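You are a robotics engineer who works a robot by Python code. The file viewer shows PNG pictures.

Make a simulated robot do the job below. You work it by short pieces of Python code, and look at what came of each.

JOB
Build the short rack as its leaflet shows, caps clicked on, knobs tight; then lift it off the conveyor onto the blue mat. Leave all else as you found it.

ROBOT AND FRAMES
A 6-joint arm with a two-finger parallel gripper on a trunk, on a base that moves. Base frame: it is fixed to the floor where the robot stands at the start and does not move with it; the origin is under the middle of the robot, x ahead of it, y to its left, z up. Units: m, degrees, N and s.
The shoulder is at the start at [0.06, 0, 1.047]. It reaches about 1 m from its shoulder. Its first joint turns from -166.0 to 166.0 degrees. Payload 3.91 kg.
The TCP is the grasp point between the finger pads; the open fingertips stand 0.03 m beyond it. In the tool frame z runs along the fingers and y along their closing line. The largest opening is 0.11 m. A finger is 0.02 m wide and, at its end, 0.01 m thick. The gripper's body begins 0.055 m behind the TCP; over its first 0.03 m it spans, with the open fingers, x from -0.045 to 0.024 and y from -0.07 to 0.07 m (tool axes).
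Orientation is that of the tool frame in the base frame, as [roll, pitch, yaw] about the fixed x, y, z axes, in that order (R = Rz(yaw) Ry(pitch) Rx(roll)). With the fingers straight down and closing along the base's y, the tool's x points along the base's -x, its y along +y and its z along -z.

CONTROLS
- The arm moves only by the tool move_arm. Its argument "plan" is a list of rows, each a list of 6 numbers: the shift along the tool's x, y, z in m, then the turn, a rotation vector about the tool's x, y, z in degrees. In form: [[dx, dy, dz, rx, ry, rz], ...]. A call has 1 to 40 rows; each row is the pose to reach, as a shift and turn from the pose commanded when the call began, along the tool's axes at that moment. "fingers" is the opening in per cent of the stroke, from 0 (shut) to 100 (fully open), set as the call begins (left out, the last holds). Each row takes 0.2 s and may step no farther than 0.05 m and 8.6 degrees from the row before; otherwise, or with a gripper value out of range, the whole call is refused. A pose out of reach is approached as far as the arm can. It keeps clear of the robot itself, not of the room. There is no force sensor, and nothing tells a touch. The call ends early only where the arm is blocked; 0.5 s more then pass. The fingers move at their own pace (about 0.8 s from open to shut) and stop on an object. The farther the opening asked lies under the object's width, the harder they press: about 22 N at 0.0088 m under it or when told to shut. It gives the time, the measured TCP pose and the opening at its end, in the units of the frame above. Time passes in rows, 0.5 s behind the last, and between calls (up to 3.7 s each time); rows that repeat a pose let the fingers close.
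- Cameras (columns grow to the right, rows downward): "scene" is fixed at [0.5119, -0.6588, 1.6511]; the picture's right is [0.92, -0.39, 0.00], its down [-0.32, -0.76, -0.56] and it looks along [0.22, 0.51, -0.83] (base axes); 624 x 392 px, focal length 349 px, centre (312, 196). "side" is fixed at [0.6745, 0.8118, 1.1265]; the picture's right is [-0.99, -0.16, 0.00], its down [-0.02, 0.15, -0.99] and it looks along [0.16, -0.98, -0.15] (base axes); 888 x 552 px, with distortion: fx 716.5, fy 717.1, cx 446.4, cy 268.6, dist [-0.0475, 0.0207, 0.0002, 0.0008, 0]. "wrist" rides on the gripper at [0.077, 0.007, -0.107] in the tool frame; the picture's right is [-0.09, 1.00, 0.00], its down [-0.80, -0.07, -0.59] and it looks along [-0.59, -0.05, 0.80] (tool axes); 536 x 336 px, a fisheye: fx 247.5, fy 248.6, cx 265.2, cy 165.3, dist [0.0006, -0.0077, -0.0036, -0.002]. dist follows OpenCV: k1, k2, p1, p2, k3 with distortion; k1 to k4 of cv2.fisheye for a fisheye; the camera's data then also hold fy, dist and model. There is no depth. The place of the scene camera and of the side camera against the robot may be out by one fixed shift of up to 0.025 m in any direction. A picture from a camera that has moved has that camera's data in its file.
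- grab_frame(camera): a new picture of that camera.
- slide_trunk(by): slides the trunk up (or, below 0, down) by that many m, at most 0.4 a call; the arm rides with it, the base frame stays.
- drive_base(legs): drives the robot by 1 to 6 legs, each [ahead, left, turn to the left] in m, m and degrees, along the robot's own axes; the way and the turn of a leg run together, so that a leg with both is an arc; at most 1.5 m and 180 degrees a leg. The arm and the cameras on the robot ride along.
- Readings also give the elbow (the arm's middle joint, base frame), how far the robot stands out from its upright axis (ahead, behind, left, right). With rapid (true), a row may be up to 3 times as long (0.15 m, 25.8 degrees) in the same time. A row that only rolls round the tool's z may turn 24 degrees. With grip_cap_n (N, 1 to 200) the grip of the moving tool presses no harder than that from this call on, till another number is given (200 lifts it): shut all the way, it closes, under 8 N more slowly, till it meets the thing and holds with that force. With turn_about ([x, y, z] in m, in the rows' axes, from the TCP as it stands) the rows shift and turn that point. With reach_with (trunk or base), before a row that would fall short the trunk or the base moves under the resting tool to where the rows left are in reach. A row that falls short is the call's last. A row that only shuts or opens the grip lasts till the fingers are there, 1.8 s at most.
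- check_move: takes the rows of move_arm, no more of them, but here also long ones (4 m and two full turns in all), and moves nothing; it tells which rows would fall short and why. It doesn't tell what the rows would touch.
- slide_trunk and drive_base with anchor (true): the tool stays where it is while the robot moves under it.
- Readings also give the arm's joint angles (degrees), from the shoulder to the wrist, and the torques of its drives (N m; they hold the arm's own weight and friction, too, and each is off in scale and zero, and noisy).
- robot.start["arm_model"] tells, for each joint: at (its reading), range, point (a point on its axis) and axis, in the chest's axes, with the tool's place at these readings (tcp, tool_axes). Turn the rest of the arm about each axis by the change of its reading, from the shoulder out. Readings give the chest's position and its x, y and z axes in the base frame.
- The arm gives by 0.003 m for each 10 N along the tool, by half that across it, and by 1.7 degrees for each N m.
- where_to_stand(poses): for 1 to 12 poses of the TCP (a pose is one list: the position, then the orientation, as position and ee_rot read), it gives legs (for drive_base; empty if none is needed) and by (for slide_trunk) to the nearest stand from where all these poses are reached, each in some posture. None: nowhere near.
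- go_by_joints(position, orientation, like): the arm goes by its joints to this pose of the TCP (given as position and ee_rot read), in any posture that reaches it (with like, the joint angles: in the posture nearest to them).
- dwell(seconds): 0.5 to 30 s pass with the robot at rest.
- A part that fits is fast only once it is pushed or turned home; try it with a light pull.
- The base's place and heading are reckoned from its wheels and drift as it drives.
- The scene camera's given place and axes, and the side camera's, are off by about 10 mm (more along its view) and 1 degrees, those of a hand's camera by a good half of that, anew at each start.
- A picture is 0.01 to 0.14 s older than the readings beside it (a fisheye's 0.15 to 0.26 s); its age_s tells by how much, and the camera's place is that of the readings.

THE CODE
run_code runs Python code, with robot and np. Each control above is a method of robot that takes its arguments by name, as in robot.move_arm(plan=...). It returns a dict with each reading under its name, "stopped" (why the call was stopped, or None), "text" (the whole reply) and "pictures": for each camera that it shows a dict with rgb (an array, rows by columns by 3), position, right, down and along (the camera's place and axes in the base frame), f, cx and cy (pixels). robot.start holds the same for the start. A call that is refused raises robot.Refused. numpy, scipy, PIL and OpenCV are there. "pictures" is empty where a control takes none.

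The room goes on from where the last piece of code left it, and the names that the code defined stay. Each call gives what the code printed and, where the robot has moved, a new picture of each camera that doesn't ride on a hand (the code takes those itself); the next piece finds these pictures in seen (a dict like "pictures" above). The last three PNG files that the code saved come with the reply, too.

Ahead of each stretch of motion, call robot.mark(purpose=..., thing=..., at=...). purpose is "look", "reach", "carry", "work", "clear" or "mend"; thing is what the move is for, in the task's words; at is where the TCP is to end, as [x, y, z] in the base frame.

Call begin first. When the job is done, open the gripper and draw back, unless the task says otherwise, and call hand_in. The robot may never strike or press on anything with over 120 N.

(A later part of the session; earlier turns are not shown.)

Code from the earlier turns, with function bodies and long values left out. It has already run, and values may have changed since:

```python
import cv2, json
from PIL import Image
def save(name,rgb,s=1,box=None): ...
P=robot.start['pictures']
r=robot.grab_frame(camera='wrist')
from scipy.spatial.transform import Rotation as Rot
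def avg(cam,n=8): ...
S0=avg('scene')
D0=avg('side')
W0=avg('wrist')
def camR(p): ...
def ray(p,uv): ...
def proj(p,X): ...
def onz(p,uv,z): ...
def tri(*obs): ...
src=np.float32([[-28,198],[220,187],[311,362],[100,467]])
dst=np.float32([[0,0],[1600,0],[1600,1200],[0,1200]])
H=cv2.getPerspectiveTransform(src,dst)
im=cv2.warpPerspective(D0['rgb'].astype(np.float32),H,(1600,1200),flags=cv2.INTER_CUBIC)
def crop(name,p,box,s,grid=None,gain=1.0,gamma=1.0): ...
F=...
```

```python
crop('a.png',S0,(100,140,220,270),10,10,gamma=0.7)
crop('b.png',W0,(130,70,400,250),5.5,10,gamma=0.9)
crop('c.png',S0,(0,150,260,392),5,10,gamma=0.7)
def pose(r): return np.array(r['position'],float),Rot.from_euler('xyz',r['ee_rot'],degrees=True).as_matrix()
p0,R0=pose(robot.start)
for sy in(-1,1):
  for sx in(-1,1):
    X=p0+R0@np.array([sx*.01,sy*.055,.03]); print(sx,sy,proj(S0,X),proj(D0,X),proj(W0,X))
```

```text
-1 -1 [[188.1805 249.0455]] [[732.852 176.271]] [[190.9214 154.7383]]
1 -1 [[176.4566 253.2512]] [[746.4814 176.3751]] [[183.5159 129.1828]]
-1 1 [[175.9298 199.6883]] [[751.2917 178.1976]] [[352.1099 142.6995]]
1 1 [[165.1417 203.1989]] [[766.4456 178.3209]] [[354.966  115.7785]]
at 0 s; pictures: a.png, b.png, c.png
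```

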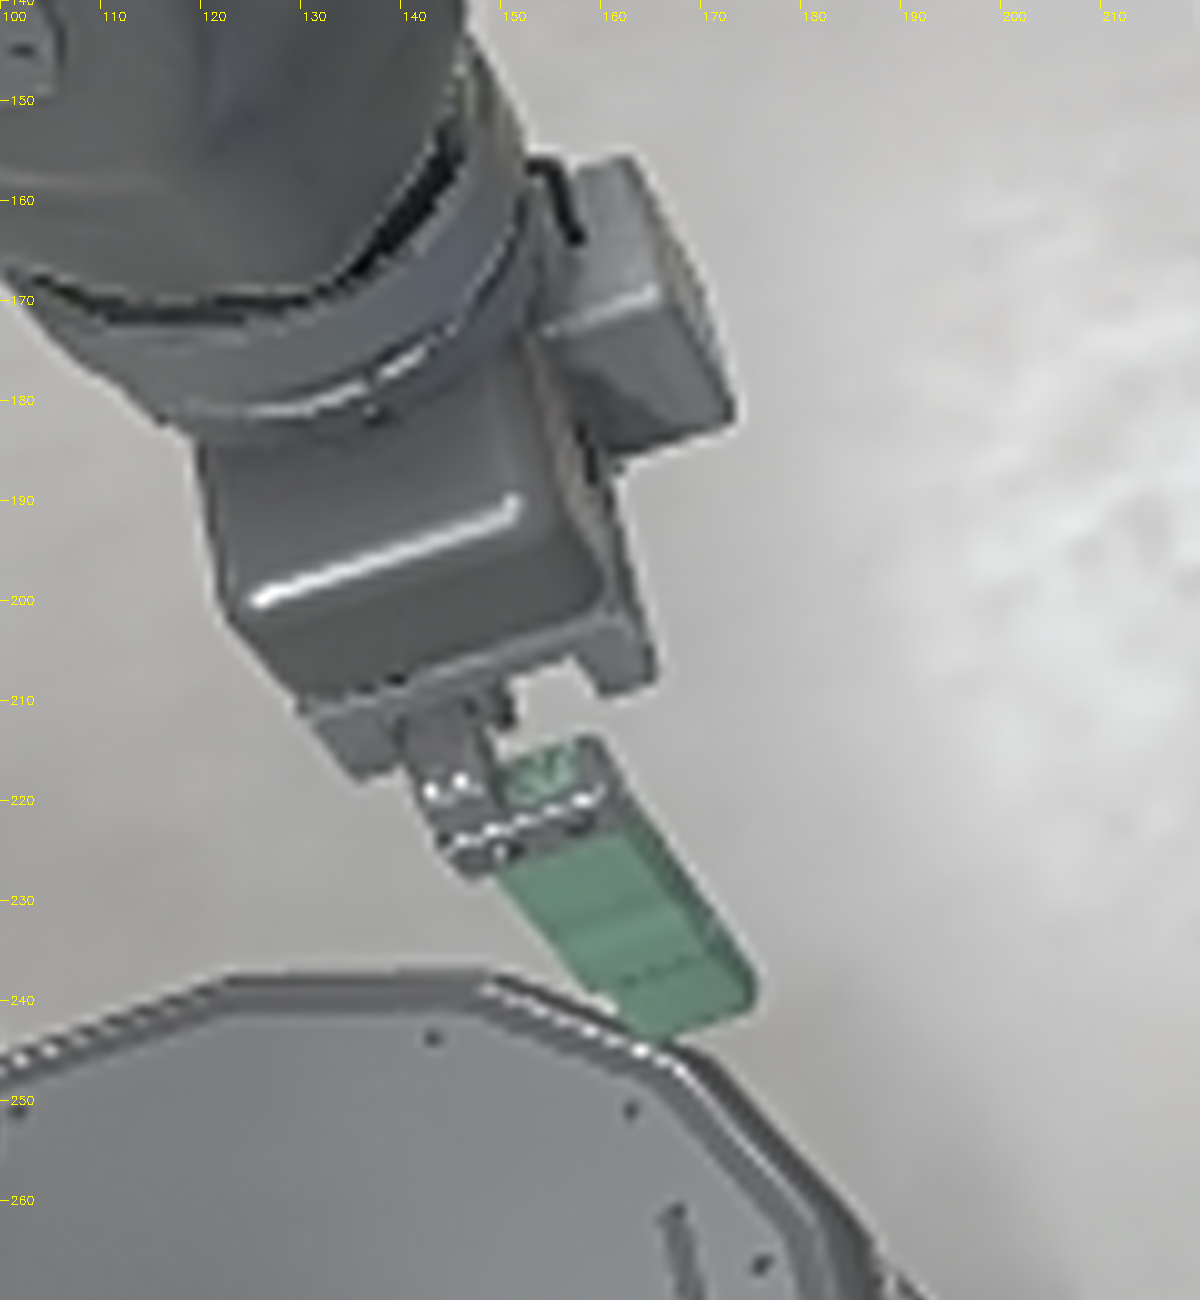

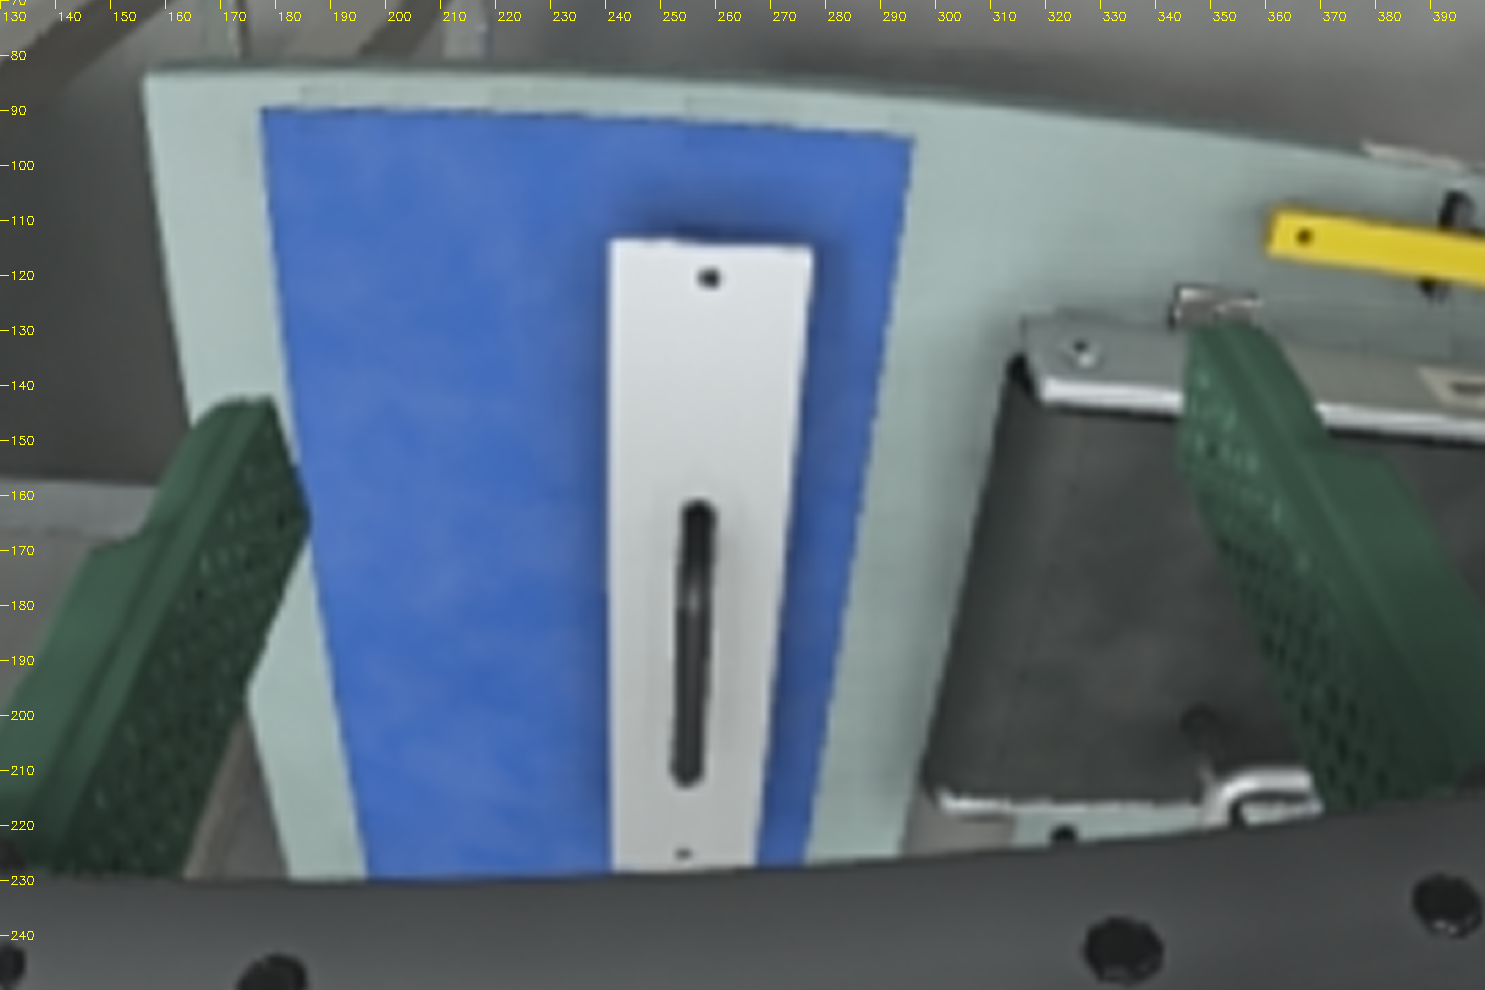

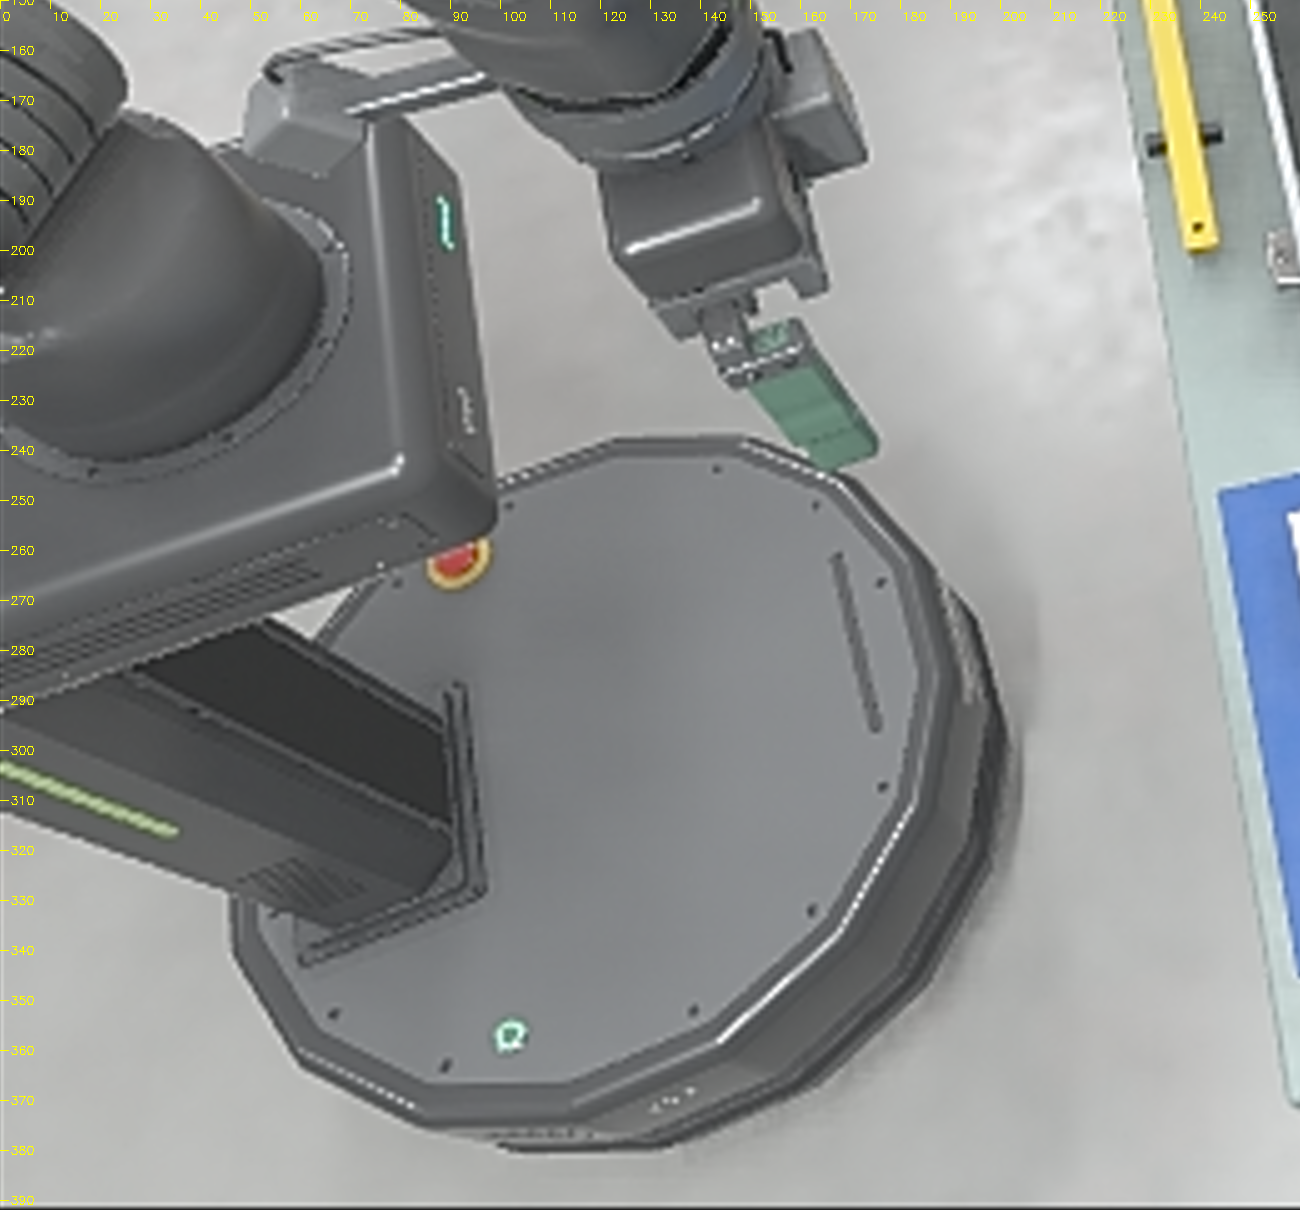

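```python
from scipy.optimize import least_squares
# nominal wrist camera in tool frame
WN=dict(position=R0.T@(W0['position']-p0),R=camR(W0)@R0)
print(WN)
def adj(p,x):
    q=dict(p); R=camR(p)@Rot.from_rotvec(x[3:6]).as_matrix().T
    q['position']=p['position']+x[:3]; q['right'],q['down'],q['along']=R; return q
def wcam(x,pos,R,img=None):
    q={k:W0[k] for k in('f','fy','cx','cy','dist','model')}
    Rc=WN['R']@Rot.from_rotvec(x[3:6]).as_matrix().T@R.T
    q['position']=pos+R@(WN['position']+x[:3]); q['right'],q['down'],q['along']=Rc
    if img is not None: q['rgb']=img
    return q
obs=[]
for k,(a,b) in F.items():
    if k in('mat_c','mat_c2','table_c'): continue
    obs+= [('S',k,a),('D',k,b)]
obs+=[('S','mat_c',(243.6,248.2)),('D','mat_c',(668.5,457.3)),('W','mat_c',(296,94.8)),
('S','mat_c2',(259.7,345.5)),('D','mat_c2',(671.3,400)),('W','mat_c2',(177.4,89.7)),
('S','mat_c3',(404.5,212)),('S','mat_c4',(443.3,296)),
('W','platehole',(258.9,120.5)),('W','platehole2',(254.3,225.2)),('S','platehole2',(386,234.5)),
('W','barhole_R',(367.2,113)),('W','barhole_L',(465.7,130.3)),('S','barhole_L',(225.6,116.6)),
('W','footFR',(348,201)),('W','studL_top',(483,240.5)),('W','studL_base',(471.7,219.7)),
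('S','pl_c1',(257.5,252.7)),('W','pl_c1',(277.7,114.7)),('D','pl_c1',(643.3,423.5)),
('S','pl_c2',(263,280)),('W','pl_c2',(240.7,113.5)),('D','pl_c2',(645.5,406.5)),
('S','table_FL',(206.7,48.8)),('W','table_FL',(524.5,136.8)),
('S','table_c',(258.3,369.5)),('W','table_c',(156,84.3)),('D','table_c',(680,394.5)),
('S','knob1',(281,42.3)),('W','knob1',(487.7,199)),
]
tobs=[('W',(.01,-.055,.03),(179.3,142.3)),('W',(-.01,-.055,.03),(186.6,165)),('W',(.01,.055,.03),(346.3,129)),('W',(-.01,.055,.03),(343.8,153.5)),
('D',(-.01,-.055,.03),(737.8,189.3)),('D',(.01,-.055,.03),(752.3,189.6)),('D',(-.01,.06,.03),(759.5,192)),('D',(.01,.06,.03),(775.6,192.2)),
('S',(-.01,-.065,.03),(175.6,241)),('S',(.01,-.065,.03),(165,244.7))]
names=sorted({o[1] for o in obs}); ix={n:i for i,n in enumerate(names)}
def init(n):
    cs={'S':S0,'D':D0,'W':W0}
    oo=[(cs[c],uv) for c,k,uv in obs if k==n]
    return tri(*oo)[0] if len(oo)>1 else onz(oo[0][0],oo[0][1],0.71)[0]
def unpack(x): return {'S':adj(S0,x[:6]),'D':adj(D0,x[6:12]),'W':wcam(x[12:18],p0,R0)},x[20:].reshape(-1,3)
def res(x):
    cs,X=unpack(x); r=[]
    for c,k,uv in obs: r+=list((proj(cs[c],X[ix[k]])[0]-uv)/0.6)
    for c,t,uv in tobs:
        t=np.array(t); t=t+np.array([np.sign(t[0])*x[18],0,x[19]])
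        r+=list((proj(cs[c],p0+R0@t)[0]-uv)/0.7)
    r+=list(x[:3]/.018)+list(x[3:6]/.015)+list(x[6:9]/.018)+list(x[9:12]/.015)+list(x[12:15]/.005)+list(x[15:18]/.009)+[x[18]/.001,x[19]/.001]
    z=lambda n:X[ix[n]][2]
    for a,b in[('mat_c','mat_c2'),('mat_c','mat_c3'),('mat_c','mat_c4'),('table_c','table_FL'),('studL_top','studR_top'),('studL_base','studR_base'),('pinL_top','pinR_top'),('pinL_base','pinR_base'),('pinL_base','studL_base'),('plate_cornerBR','studR_base'),('barhole_R','barhole_L'),('platehole','platehole2'),('pl_c1','platehole'),('pl_c2','platehole')]: r.append((z(a)-z(b))/.0007)
    r.append((z('mat_c')-z('table_c')-.002)/.001)
    for a in('studL','studR','pinL','pinR'): r+=list((X[ix[a+'_top']]-X[ix[a+'_base']])[:2]/.0005)
    return np.array(r)
x0=np.r_[np.zeros(20),np.concatenate([init(n) for n in names])]
sol=least_squares(res,x0,loss='soft_l1',x_scale=0.01)
cs,X=unpack(sol.x); XC=sol.x[:20].copy()
print(sol.x[:20].round(4),sol.cost)
for n in names: print(n,X[ix[n]],[(c,np.round(proj(cs[c],X[ix[n]])[0]-uv,1).tolist()) for c,k,uv in obs if k==n])
for c,t,uv in tobs: print(c,t,proj(cs[c],p0+R0@np.array(t))[0]-uv)
```

```text
{'position': array([ 0.0773,  0.0037, -0.107 ]), 'R': array([[-0.0882,  0.9961, -0.0019],
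       [-0.8011, -0.072 , -0.5941],
       [-0.592 , -0.0508,  0.8043]])}
[ 0.0067 -0.0138 -0.0077 -0.0217 -0.0039 -0.0112  0.0049 -0.037   0.003
 -0.0131  0.0037 -0.0037  0.0091  0.0049  0.0008 -0.0018 -0.0045 -0.0021
 -0.0004 -0.    ] 91.96790332253862
barhole_L [0.612  0.2801 0.7477] [('W', [-0.1, 0.0]), ('S', [-0.0, -0.1])]
barhole_R [ 0.5586 -0.0599  0.7477] [('S', [0.1, 0.1]), ('D', [0.0, -0.0]), ('W', [0.1, 0.0])]
footFR [ 0.6705 -0.0792  0.7941] [('S', [0.6, 0.9]), ('D', [-0.2, -0.3]), ('W', [12.1, -35.9])]
knob1 [0.9547 0.6257 0.7382] [('S', [0.2, 0.2]), ('W', [0.4, 0.1])]
mat_c [ 0.5162 -0.2229  0.7286] [('S', [0.0, 0.1]), ('D', [0.1, -0.0]), ('W', [0.1, 0.2])]
mat_c2 [ 0.4743 -0.4842  0.7288] [('S', [0.1, -0.2]), ('D', [0.1, 0.5]), ('W', [-0.4, 0.0])]
mat_c3 [ 1.     -0.3013  0.7286] [('S', [-0.0, 0.0])]
mat_c4 [ 0.9578 -0.5622  0.7286] [('S', [-0.0, 0.0])]
pinL_base [0.7223 0.263  0.9291] [('S', [0.1, 0.2]), ('D', [-0.0, -0.1])]
pinL_top [0.7224 0.263  0.9477] [('S', [-0.3, -0.1]), ('D', [-0.0, 0.0])]
pinR_base [ 0.6671 -0.0768  0.9293] [('S', [-0.1, -0.1]), ('D', [-0.0, 0.2])]
pinR_top [ 0.6671 -0.0768  0.9477] [('S', [-0.2, 0.4]), ('D', [-0.1, -0.1])]
pl_c1 [ 0.5473 -0.2664  0.7611] [('S', [0.2, 0.0]), ('W', [0.1, 0.7]), ('D', [0.5, -0.1])]
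pl_c2 [ 0.5358 -0.3444  0.7613] [('S', [0.2, -0.1]), ('W', [-0.0, 0.1]), ('D', [0.2, 0.1])]
plate_cornerBR [ 0.7962 -0.1099  0.9288] [('S', [0.1, -0.1]), ('D', [0.0, -0.0])]
platehole [ 0.556  -0.3082  0.7613] [('S', [-0.4, -0.1]), ('D', [-0.1, 0.3]), ('W', [-0.3, 0.1])]
platehole2 [ 0.8959 -0.3565  0.7613] [('W', [-0.1, -0.0]), ('S', [-0.0, -0.1])]
studL_base [0.7853 0.2533 0.9289] [('S', [-0.0, -0.1]), ('D', [-0.0, -0.1]), ('W', [-0.9, -0.2])]
studL_top [0.7853 0.2532 1.0071] [('S', [-0.0, -0.3]), ('D', [0.1, 0.3]), ('W', [0.2, 0.3])]
studR_base [ 0.7306 -0.088   0.9288] [('S', [-0.1, 0.2]), ('D', [-0.2, -0.1])]
studR_top [ 0.7306 -0.0881  1.0069] [('S', [0.0, -0.3]), ('D', [0.1, -0.1])]
table_FL [0.6524 0.7241 0.7263] [('S', [-0.1, -0.1]), ('W', [-0.2, -0.0])]
table_c [ 0.4526 -0.5326  0.7263] [('S', [-0.4, 0.1]), ('W', [0.2, -0.3]), ('D', [-0.5, -0.4])]
W (0.01, -0.055, 0.03) [-0.1154 -0.8345]
W (-0.01, -0.055, 0.03) [0.21   0.5198]
W (0.01, 0.055, 0.03) [ 0.0345 -0.6296]
W (-0.01, 0.055, 0.03) [-0.1211  0.5426]
D (-0.01, -0.055, 0.03) [0.5212 0.1145]
D (0.01, -0.055, 0.03) [0.0708 0.0022]
D (-0.01, 0.06, 0.03) [-0.0857 -0.0707]
D (0.01, 0.06, 0.03) [-0.4229 -0.0514]
S (-0.01, -0.065, 0.03) [ 0.7907 -0.3048]
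S (0.01, -0.065, 0.03) [-0.5737  0.2885]
at 0 s; pictures: none, as the robot has not moved
```

```python
Sc=cs['S'];Dc=cs['D'];Wc=cs['W']
zt=0.7265
def vert(p,uvb,uvt,zb):
    B=onz(p,uvb,zb)[0]; d=ray(p,uvt)[0]
    t=np.dot(B[:2]-p['position'][:2],d[:2])/np.dot(d[:2],d[:2])
    return B,p['position']+t*d
print('pin',vert(Sc,(329.3,78),(332,46.3),zt+.003))
print('sleeveR',vert(Sc,(445,206),(451,196.8),zt))
print('sleeveL',vert(Sc,(298.7,73),(298.4,60.8),zt))
heads_uv=[(332,46.3),(325,35.5),(322.5,22),(318.5,11.5),(352.7,43.5),(346.3,31.3),(341.7,20.6),(337.5,9.3),(366.3,29.8),(360.7,18.6)]
for z in(.87,.885):
    print(z);print(onz(Sc,heads_uv,z))
for n,uv,z in[('cap1',(363.5,176.3),.74),('cap2',(369.5,191.3),.74),('knob1',(281,42.3),.745),('knob2',(297.5,59),.745),('shelfA',(394,189.5),zt),('shelfB',(351.5,99),zt),('trayFR',(320,87),zt),('trayFL',(305.5,37),zt+.015),('tableBR',(526,294),zt),('convFR',(264,214),.795),('convBR',(345.5,198),.795),('convFL',(236.5,84),.795),('convBL',(299.5,74.5),.795),('motor',(364.5,188),.78)]:
    print(n,onz(Sc,uv,z)[0])
print('leaf',tri((Sc,(411,161.5)),(Dc,(311,362))),tri((Sc,(494.5,82.5)),(Dc,(220,187))),tri((Sc,(363,73)),(Dc,(100,467))))
print('head',tri((Sc,(332,46.3)),(Dc,(45,512))))
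crop('a.png',D0,(0,400,200,552),6,10)
```

```text
pin (array([1.0521, 0.3462, 0.7295]), array([1.0541, 0.3451, 0.8696]))
sleeveR (array([ 1.1277, -0.3316,  0.7265]), array([ 1.1278, -0.3318,  0.7793]))
sleeveL (array([0.9529, 0.4251, 0.7265]), array([0.9529, 0.4251, 0.7833]))
0.87
[[1.0538 0.3446 0.87  ]
 [1.0581 0.4146 0.87  ]
 [1.0862 0.4987 0.87  ]
 [1.102  0.5715 0.87  ]
 [1.1313 0.3305 0.87  ]
 [1.144  0.4081 0.87  ]
 [1.1594 0.4787 0.87  ]
 [1.1792 0.5569 0.87  ]
 [1.2189 0.3875 0.87  ]
 [1.2346 0.4625 0.87  ]]
0.885
[[1.0434 0.3248 0.885 ]
 [1.0476 0.3936 0.885 ]
 [1.0752 0.4759 0.885 ]
 [1.0907 0.5474 0.885 ]
 [1.1194 0.3111 0.885 ]
 [1.1318 0.3871 0.885 ]
 [1.147  0.4564 0.885 ]
 [1.1664 0.533  0.885 ]
 [1.2053 0.367  0.885 ]
 [1.2207 0.4405 0.885 ]]
cap1 [ 0.9434 -0.1407  0.74  ]
cap2 [ 0.9333 -0.1989  0.74  ]
knob1 [0.9515 0.6179 0.745 ]
knob2 [0.9733 0.4862 0.745 ]
shelfA [ 1.0144 -0.2165  0.7265]
shelfB [1.0801 0.2067 0.7265]
trayFR [0.9975 0.3152 0.7265]
trayFL [1.0649 0.6178 0.7415]
tableBR [ 1.1651 -0.6456  0.7265]
convFR [ 0.6    -0.1785  0.795 ]
convBR [ 0.8331 -0.2209  0.795 ]
convFL [0.6892 0.3736 0.795 ]
convBL [0.9199 0.334  0.795 ]
motor [ 0.9069 -0.2036  0.78  ]
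leaf (array([ 1.0404, -0.2133,  0.8474]), [array([-1.1,  1. ]), array([-2.3, -1.7])]) (array([ 1.1838, -0.2361,  1.1026]), [array([-0.4,  0.5]), array([-0.5, -0.8])]) (array([1.1038, 0.1927, 0.8478]), [array([ 0., -0.]), array([0.1, 0. ])])
head (array([1.0487, 0.3349, 0.8774]), [array([ 0., -0.]), array([ 0.1, -0. ])])
at 0 s; pictures: a.png
```

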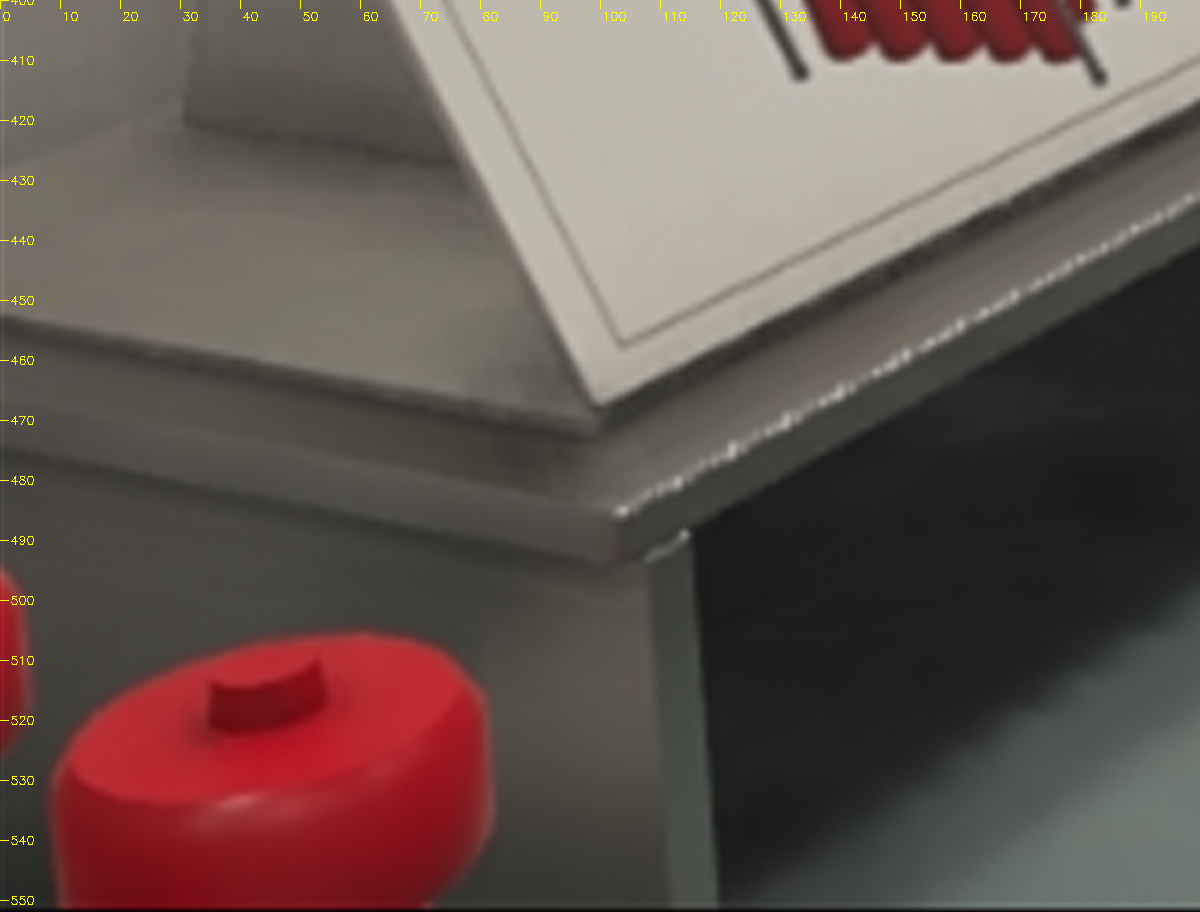

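```python
th=np.radians(-9.05); U=np.array([np.cos(th),np.sin(th),0]); V=np.array([-np.sin(th),np.cos(th),0]); O=np.array([.4526,-.5326,0])
def uv_(X): X=np.array(X,float); return np.array([(X-O)@U,(X-O)@V,X[2]])
def W_(u,v,z): return O+u*U+v*V+[0,0,z]
for z in(.84,.867):
    print('chest top',z,onz(Sc,[(83,243),(80,174)],z))
print('chest',vert(Sc,(83,243),(98,254),.867))
print('base top', onz(Sc,[(122,238),(148,238),(183,312),(114,372)],.25))
# table legs from wrist pic
for uv in[(222.5,47),(432,79),(185,47)]:
    X=onz(Wc,uv,0.0)[0]; print('leg',X,uv_(X))
X=onz(Sc,(285,379),0)[0];print(X,uv_(X))
X=onz(Sc,(429,337),0)[0];print(X,uv_(X))
def eul(R): return Rot.from_matrix(R).as_euler('xyz',degrees=True)
def toolR(yaw,tilt=0):
    # yaw: heading of the camera's look direction (tool -x); tilt>0 leans the fingers that way
    return (Rot.from_euler('z',yaw,degrees=True)*Rot.from_euler('y',-tilt,degrees=True)).as_matrix()@np.diag([-1.,1,-1])
poses=[]
for X in[(1.228,.452,.89),(1.173,.545,.89),W_(.10,.53,.955),W_(.10,.78,.955),W_(.23,.53,.955),W_(.03,.65,.77)]:
    poses.append(list(map(float,X))+list(map(float,eul(toolR(-9)))))
print(robot.where_to_stand(poses=poses)['text'])
print(robot.where_to_stand(poses=poses[:5])['text'])
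crop('a.png',W0,(0,0,536,170),3,20,gamma=.7)
crop('b.png',S0,(240,290,624,392),4,20,gamma=.7)
```

```text
chest top 0.84 [[ 0.1537 -0.1054  0.84  ]
 [ 0.1626  0.1228  0.84  ]]
chest top 0.867 [[ 0.1659 -0.1245  0.867 ]
 [ 0.1746  0.0961  0.867 ]]
chest (array([ 0.1659, -0.1245,  0.867 ]), array([ 0.1673, -0.1236,  0.7978]))
base top [[ 0.0428  0.2694  0.25  ]
 [ 0.1465  0.2247  0.25  ]
 [ 0.2171 -0.1519  0.25  ]
 [-0.0531 -0.2628  0.25  ]]
leg [ 0.5023 -0.4986  0.    ] [0.0437 0.0414 0.    ]
leg [0.6957 0.6882 0.    ] [0.0481 1.2439 0.    ]
leg [ 0.4702 -0.6895  0.    ] [ 0.042  -0.1522  0.    ]
[ 0.4925 -0.5007  0.    ] [0.0344 0.0377 0.    ]
[ 1.1409 -0.6021  0.    ] [0.6907 0.0396 0.    ]
legs: [[0.6, 0.375, 0.0]]
by: -0.3
legs: [[0.6, 0.375, 0.0]]
by: -0.3
at 0 s; pictures: scene, side, a.png, b.png
```

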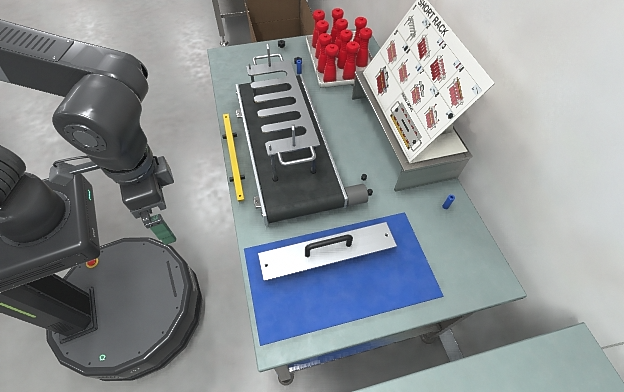

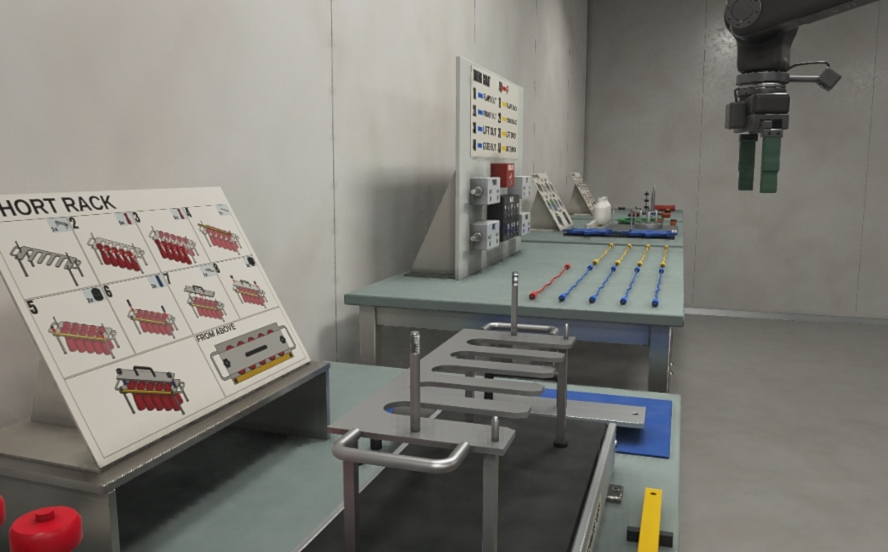

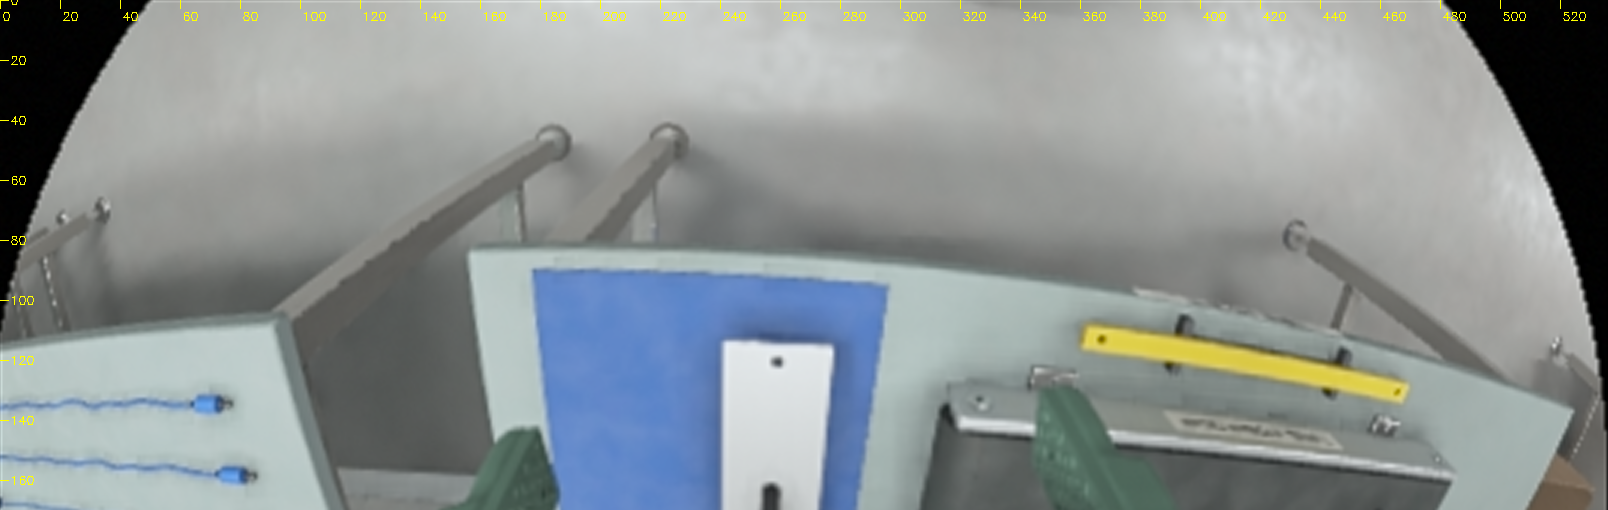

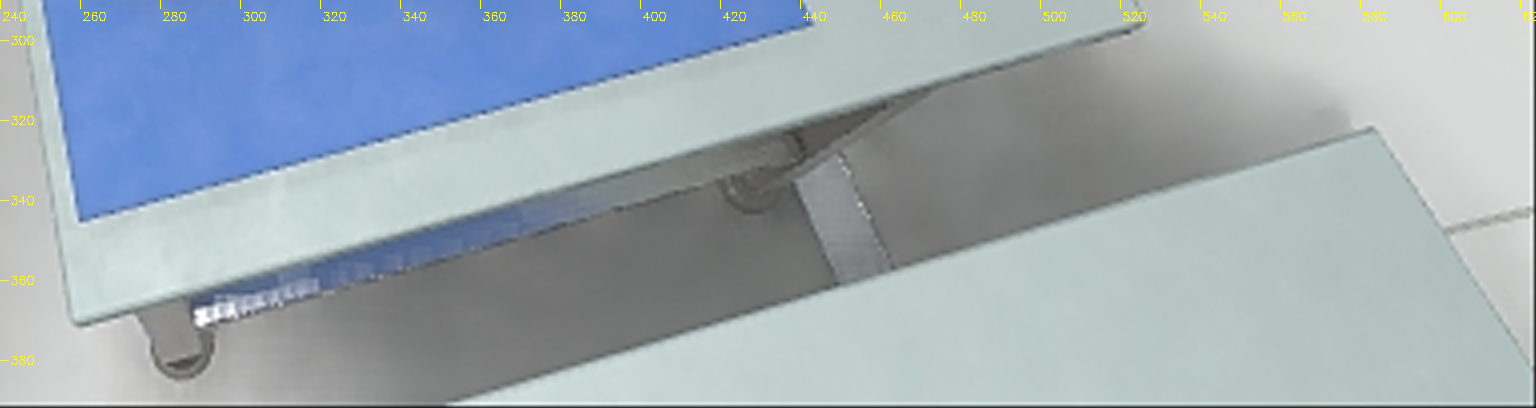

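```python
tgt=W_(-.215,.97,0); print(tgt)
robot.mark(purpose='reach',thing='red pins in the tray',at=[0.80,0.175,1.133])
r=robot.drive_base(legs=[[round(float(tgt[0]),3),round(float(tgt[1]),3),0]])
print(r['text'])
FR={}
def snap(name,n=6,fixed=True):
    fr=[robot.grab_frame(camera='wrist') for i in range(n)]
    w=dict(fr[-1]['pictures']['wrist']); w['rgb']=np.mean([f['pictures']['wrist']['rgb'].astype(np.float32) for f in fr[1:]],0)
    d={'W':w,'r':{k:v for k,v in last.items() if k!='pictures'}}
    if fixed: d['S']=avg('scene',2); d['D']=avg('side',2)
    FR[name]=d; return d
last=r
f=snap('f1')
print(robot.grab_frame(camera='wrist').keys())
p1,R1=pose(r); print(R1.T@(f['W']['position']-p1),camR(f['W'])@R1)
crop('a.png',f['W'],(0,0,536,260),3,20)
```

```text
[0.3929 0.4591 0.    ]
clock: 3.5
position: [0.8022, 0.1683, 1.1325]
ee_rot: [179.9, -0.1, -179.3]
finger_gap: 0.1101
joint angles: [31.0, 20.5, 0.0, 82.4, 0.0, 77.2, -31.0]
joint torques: [-2.13, -21.33, -0.48, -10.05, -1.21, 0.1, 0.11]
elbow: [0.5417, 0.3968, 1.4658]
trunk travel left (down, up): [-0.462, 0.078]
robot x, y, heading: [0.3926, 0.4538, 0.7]
stands out: [0.491, 0.28, 0.28, 0.355]
chest position: [0.3928, 0.4487, 1.0456]
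chest axes: [[0.9999, 0.0101, -0.0004], [-0.0101, 0.9999, 0.001], [0.0004, -0.001, 1.0]]
dict_keys(['stopped', 'text', 'taken', 'pictures'])
[ 0.0764  0.0056 -0.1072] [[-0.0904  0.9959 -0.0002]
 [-0.8    -0.0728 -0.5956]
 [-0.5931 -0.0537  0.8033]]
at 4 s; pictures: scene, side, a.png
```

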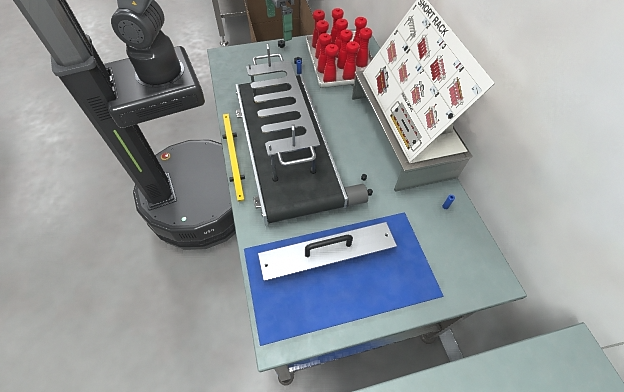

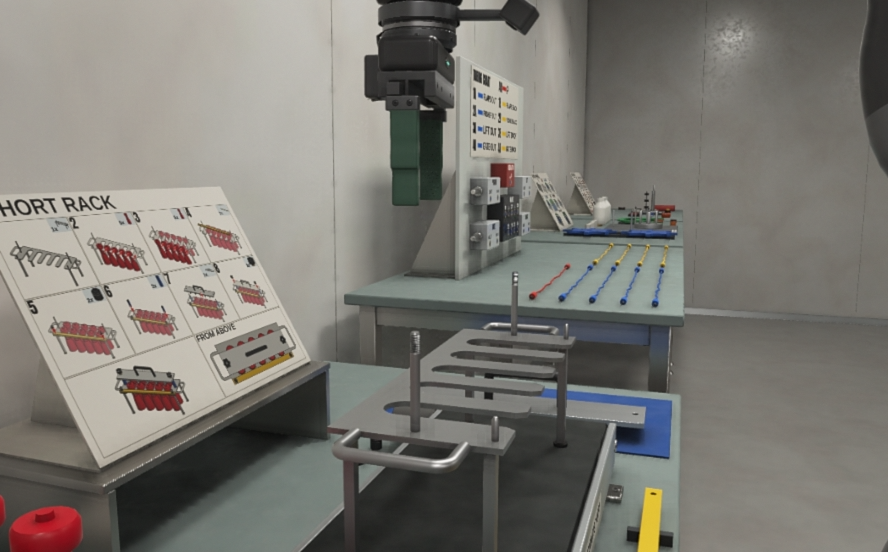

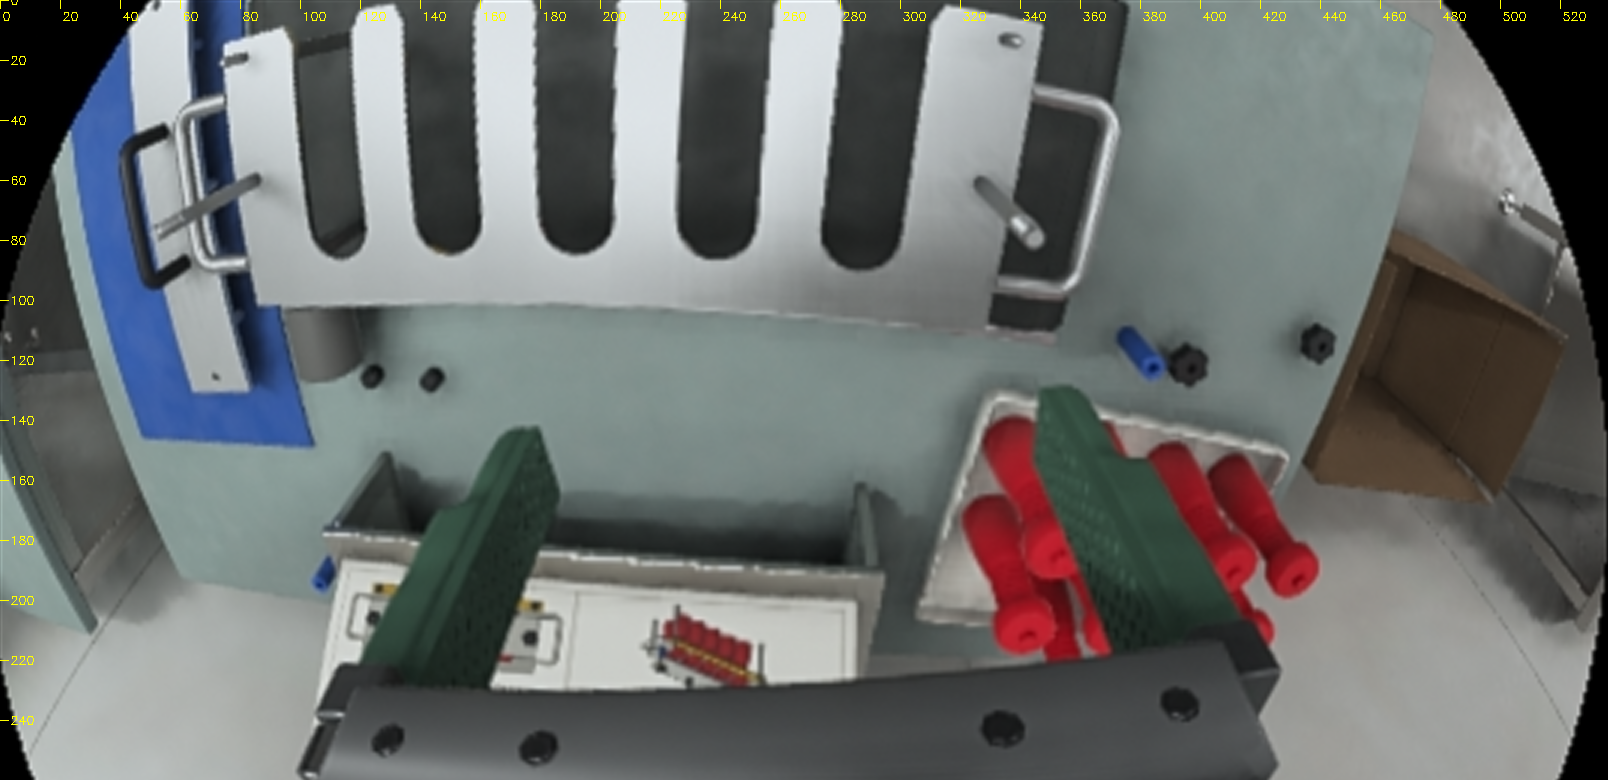

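```python
crop('a.png',f['W'],(40,0,220,160),8,10)
crop('b.png',f['W'],(260,0,460,230),6,10)
crop('c.png',f['D'],(350,60,490,220),8,10,gamma=.8)
print(f['W']['position'],robot.grab_frame(camera='wrist')['pictures']['wrist']['position'])
print(robot.grab_frame(camera='wrist')['text'])
```

```text
[0.7259 0.1728 1.2398] [0.7259 0.1728 1.2398]
taken
at 4 s; pictures: a.png, b.png, c.png
```

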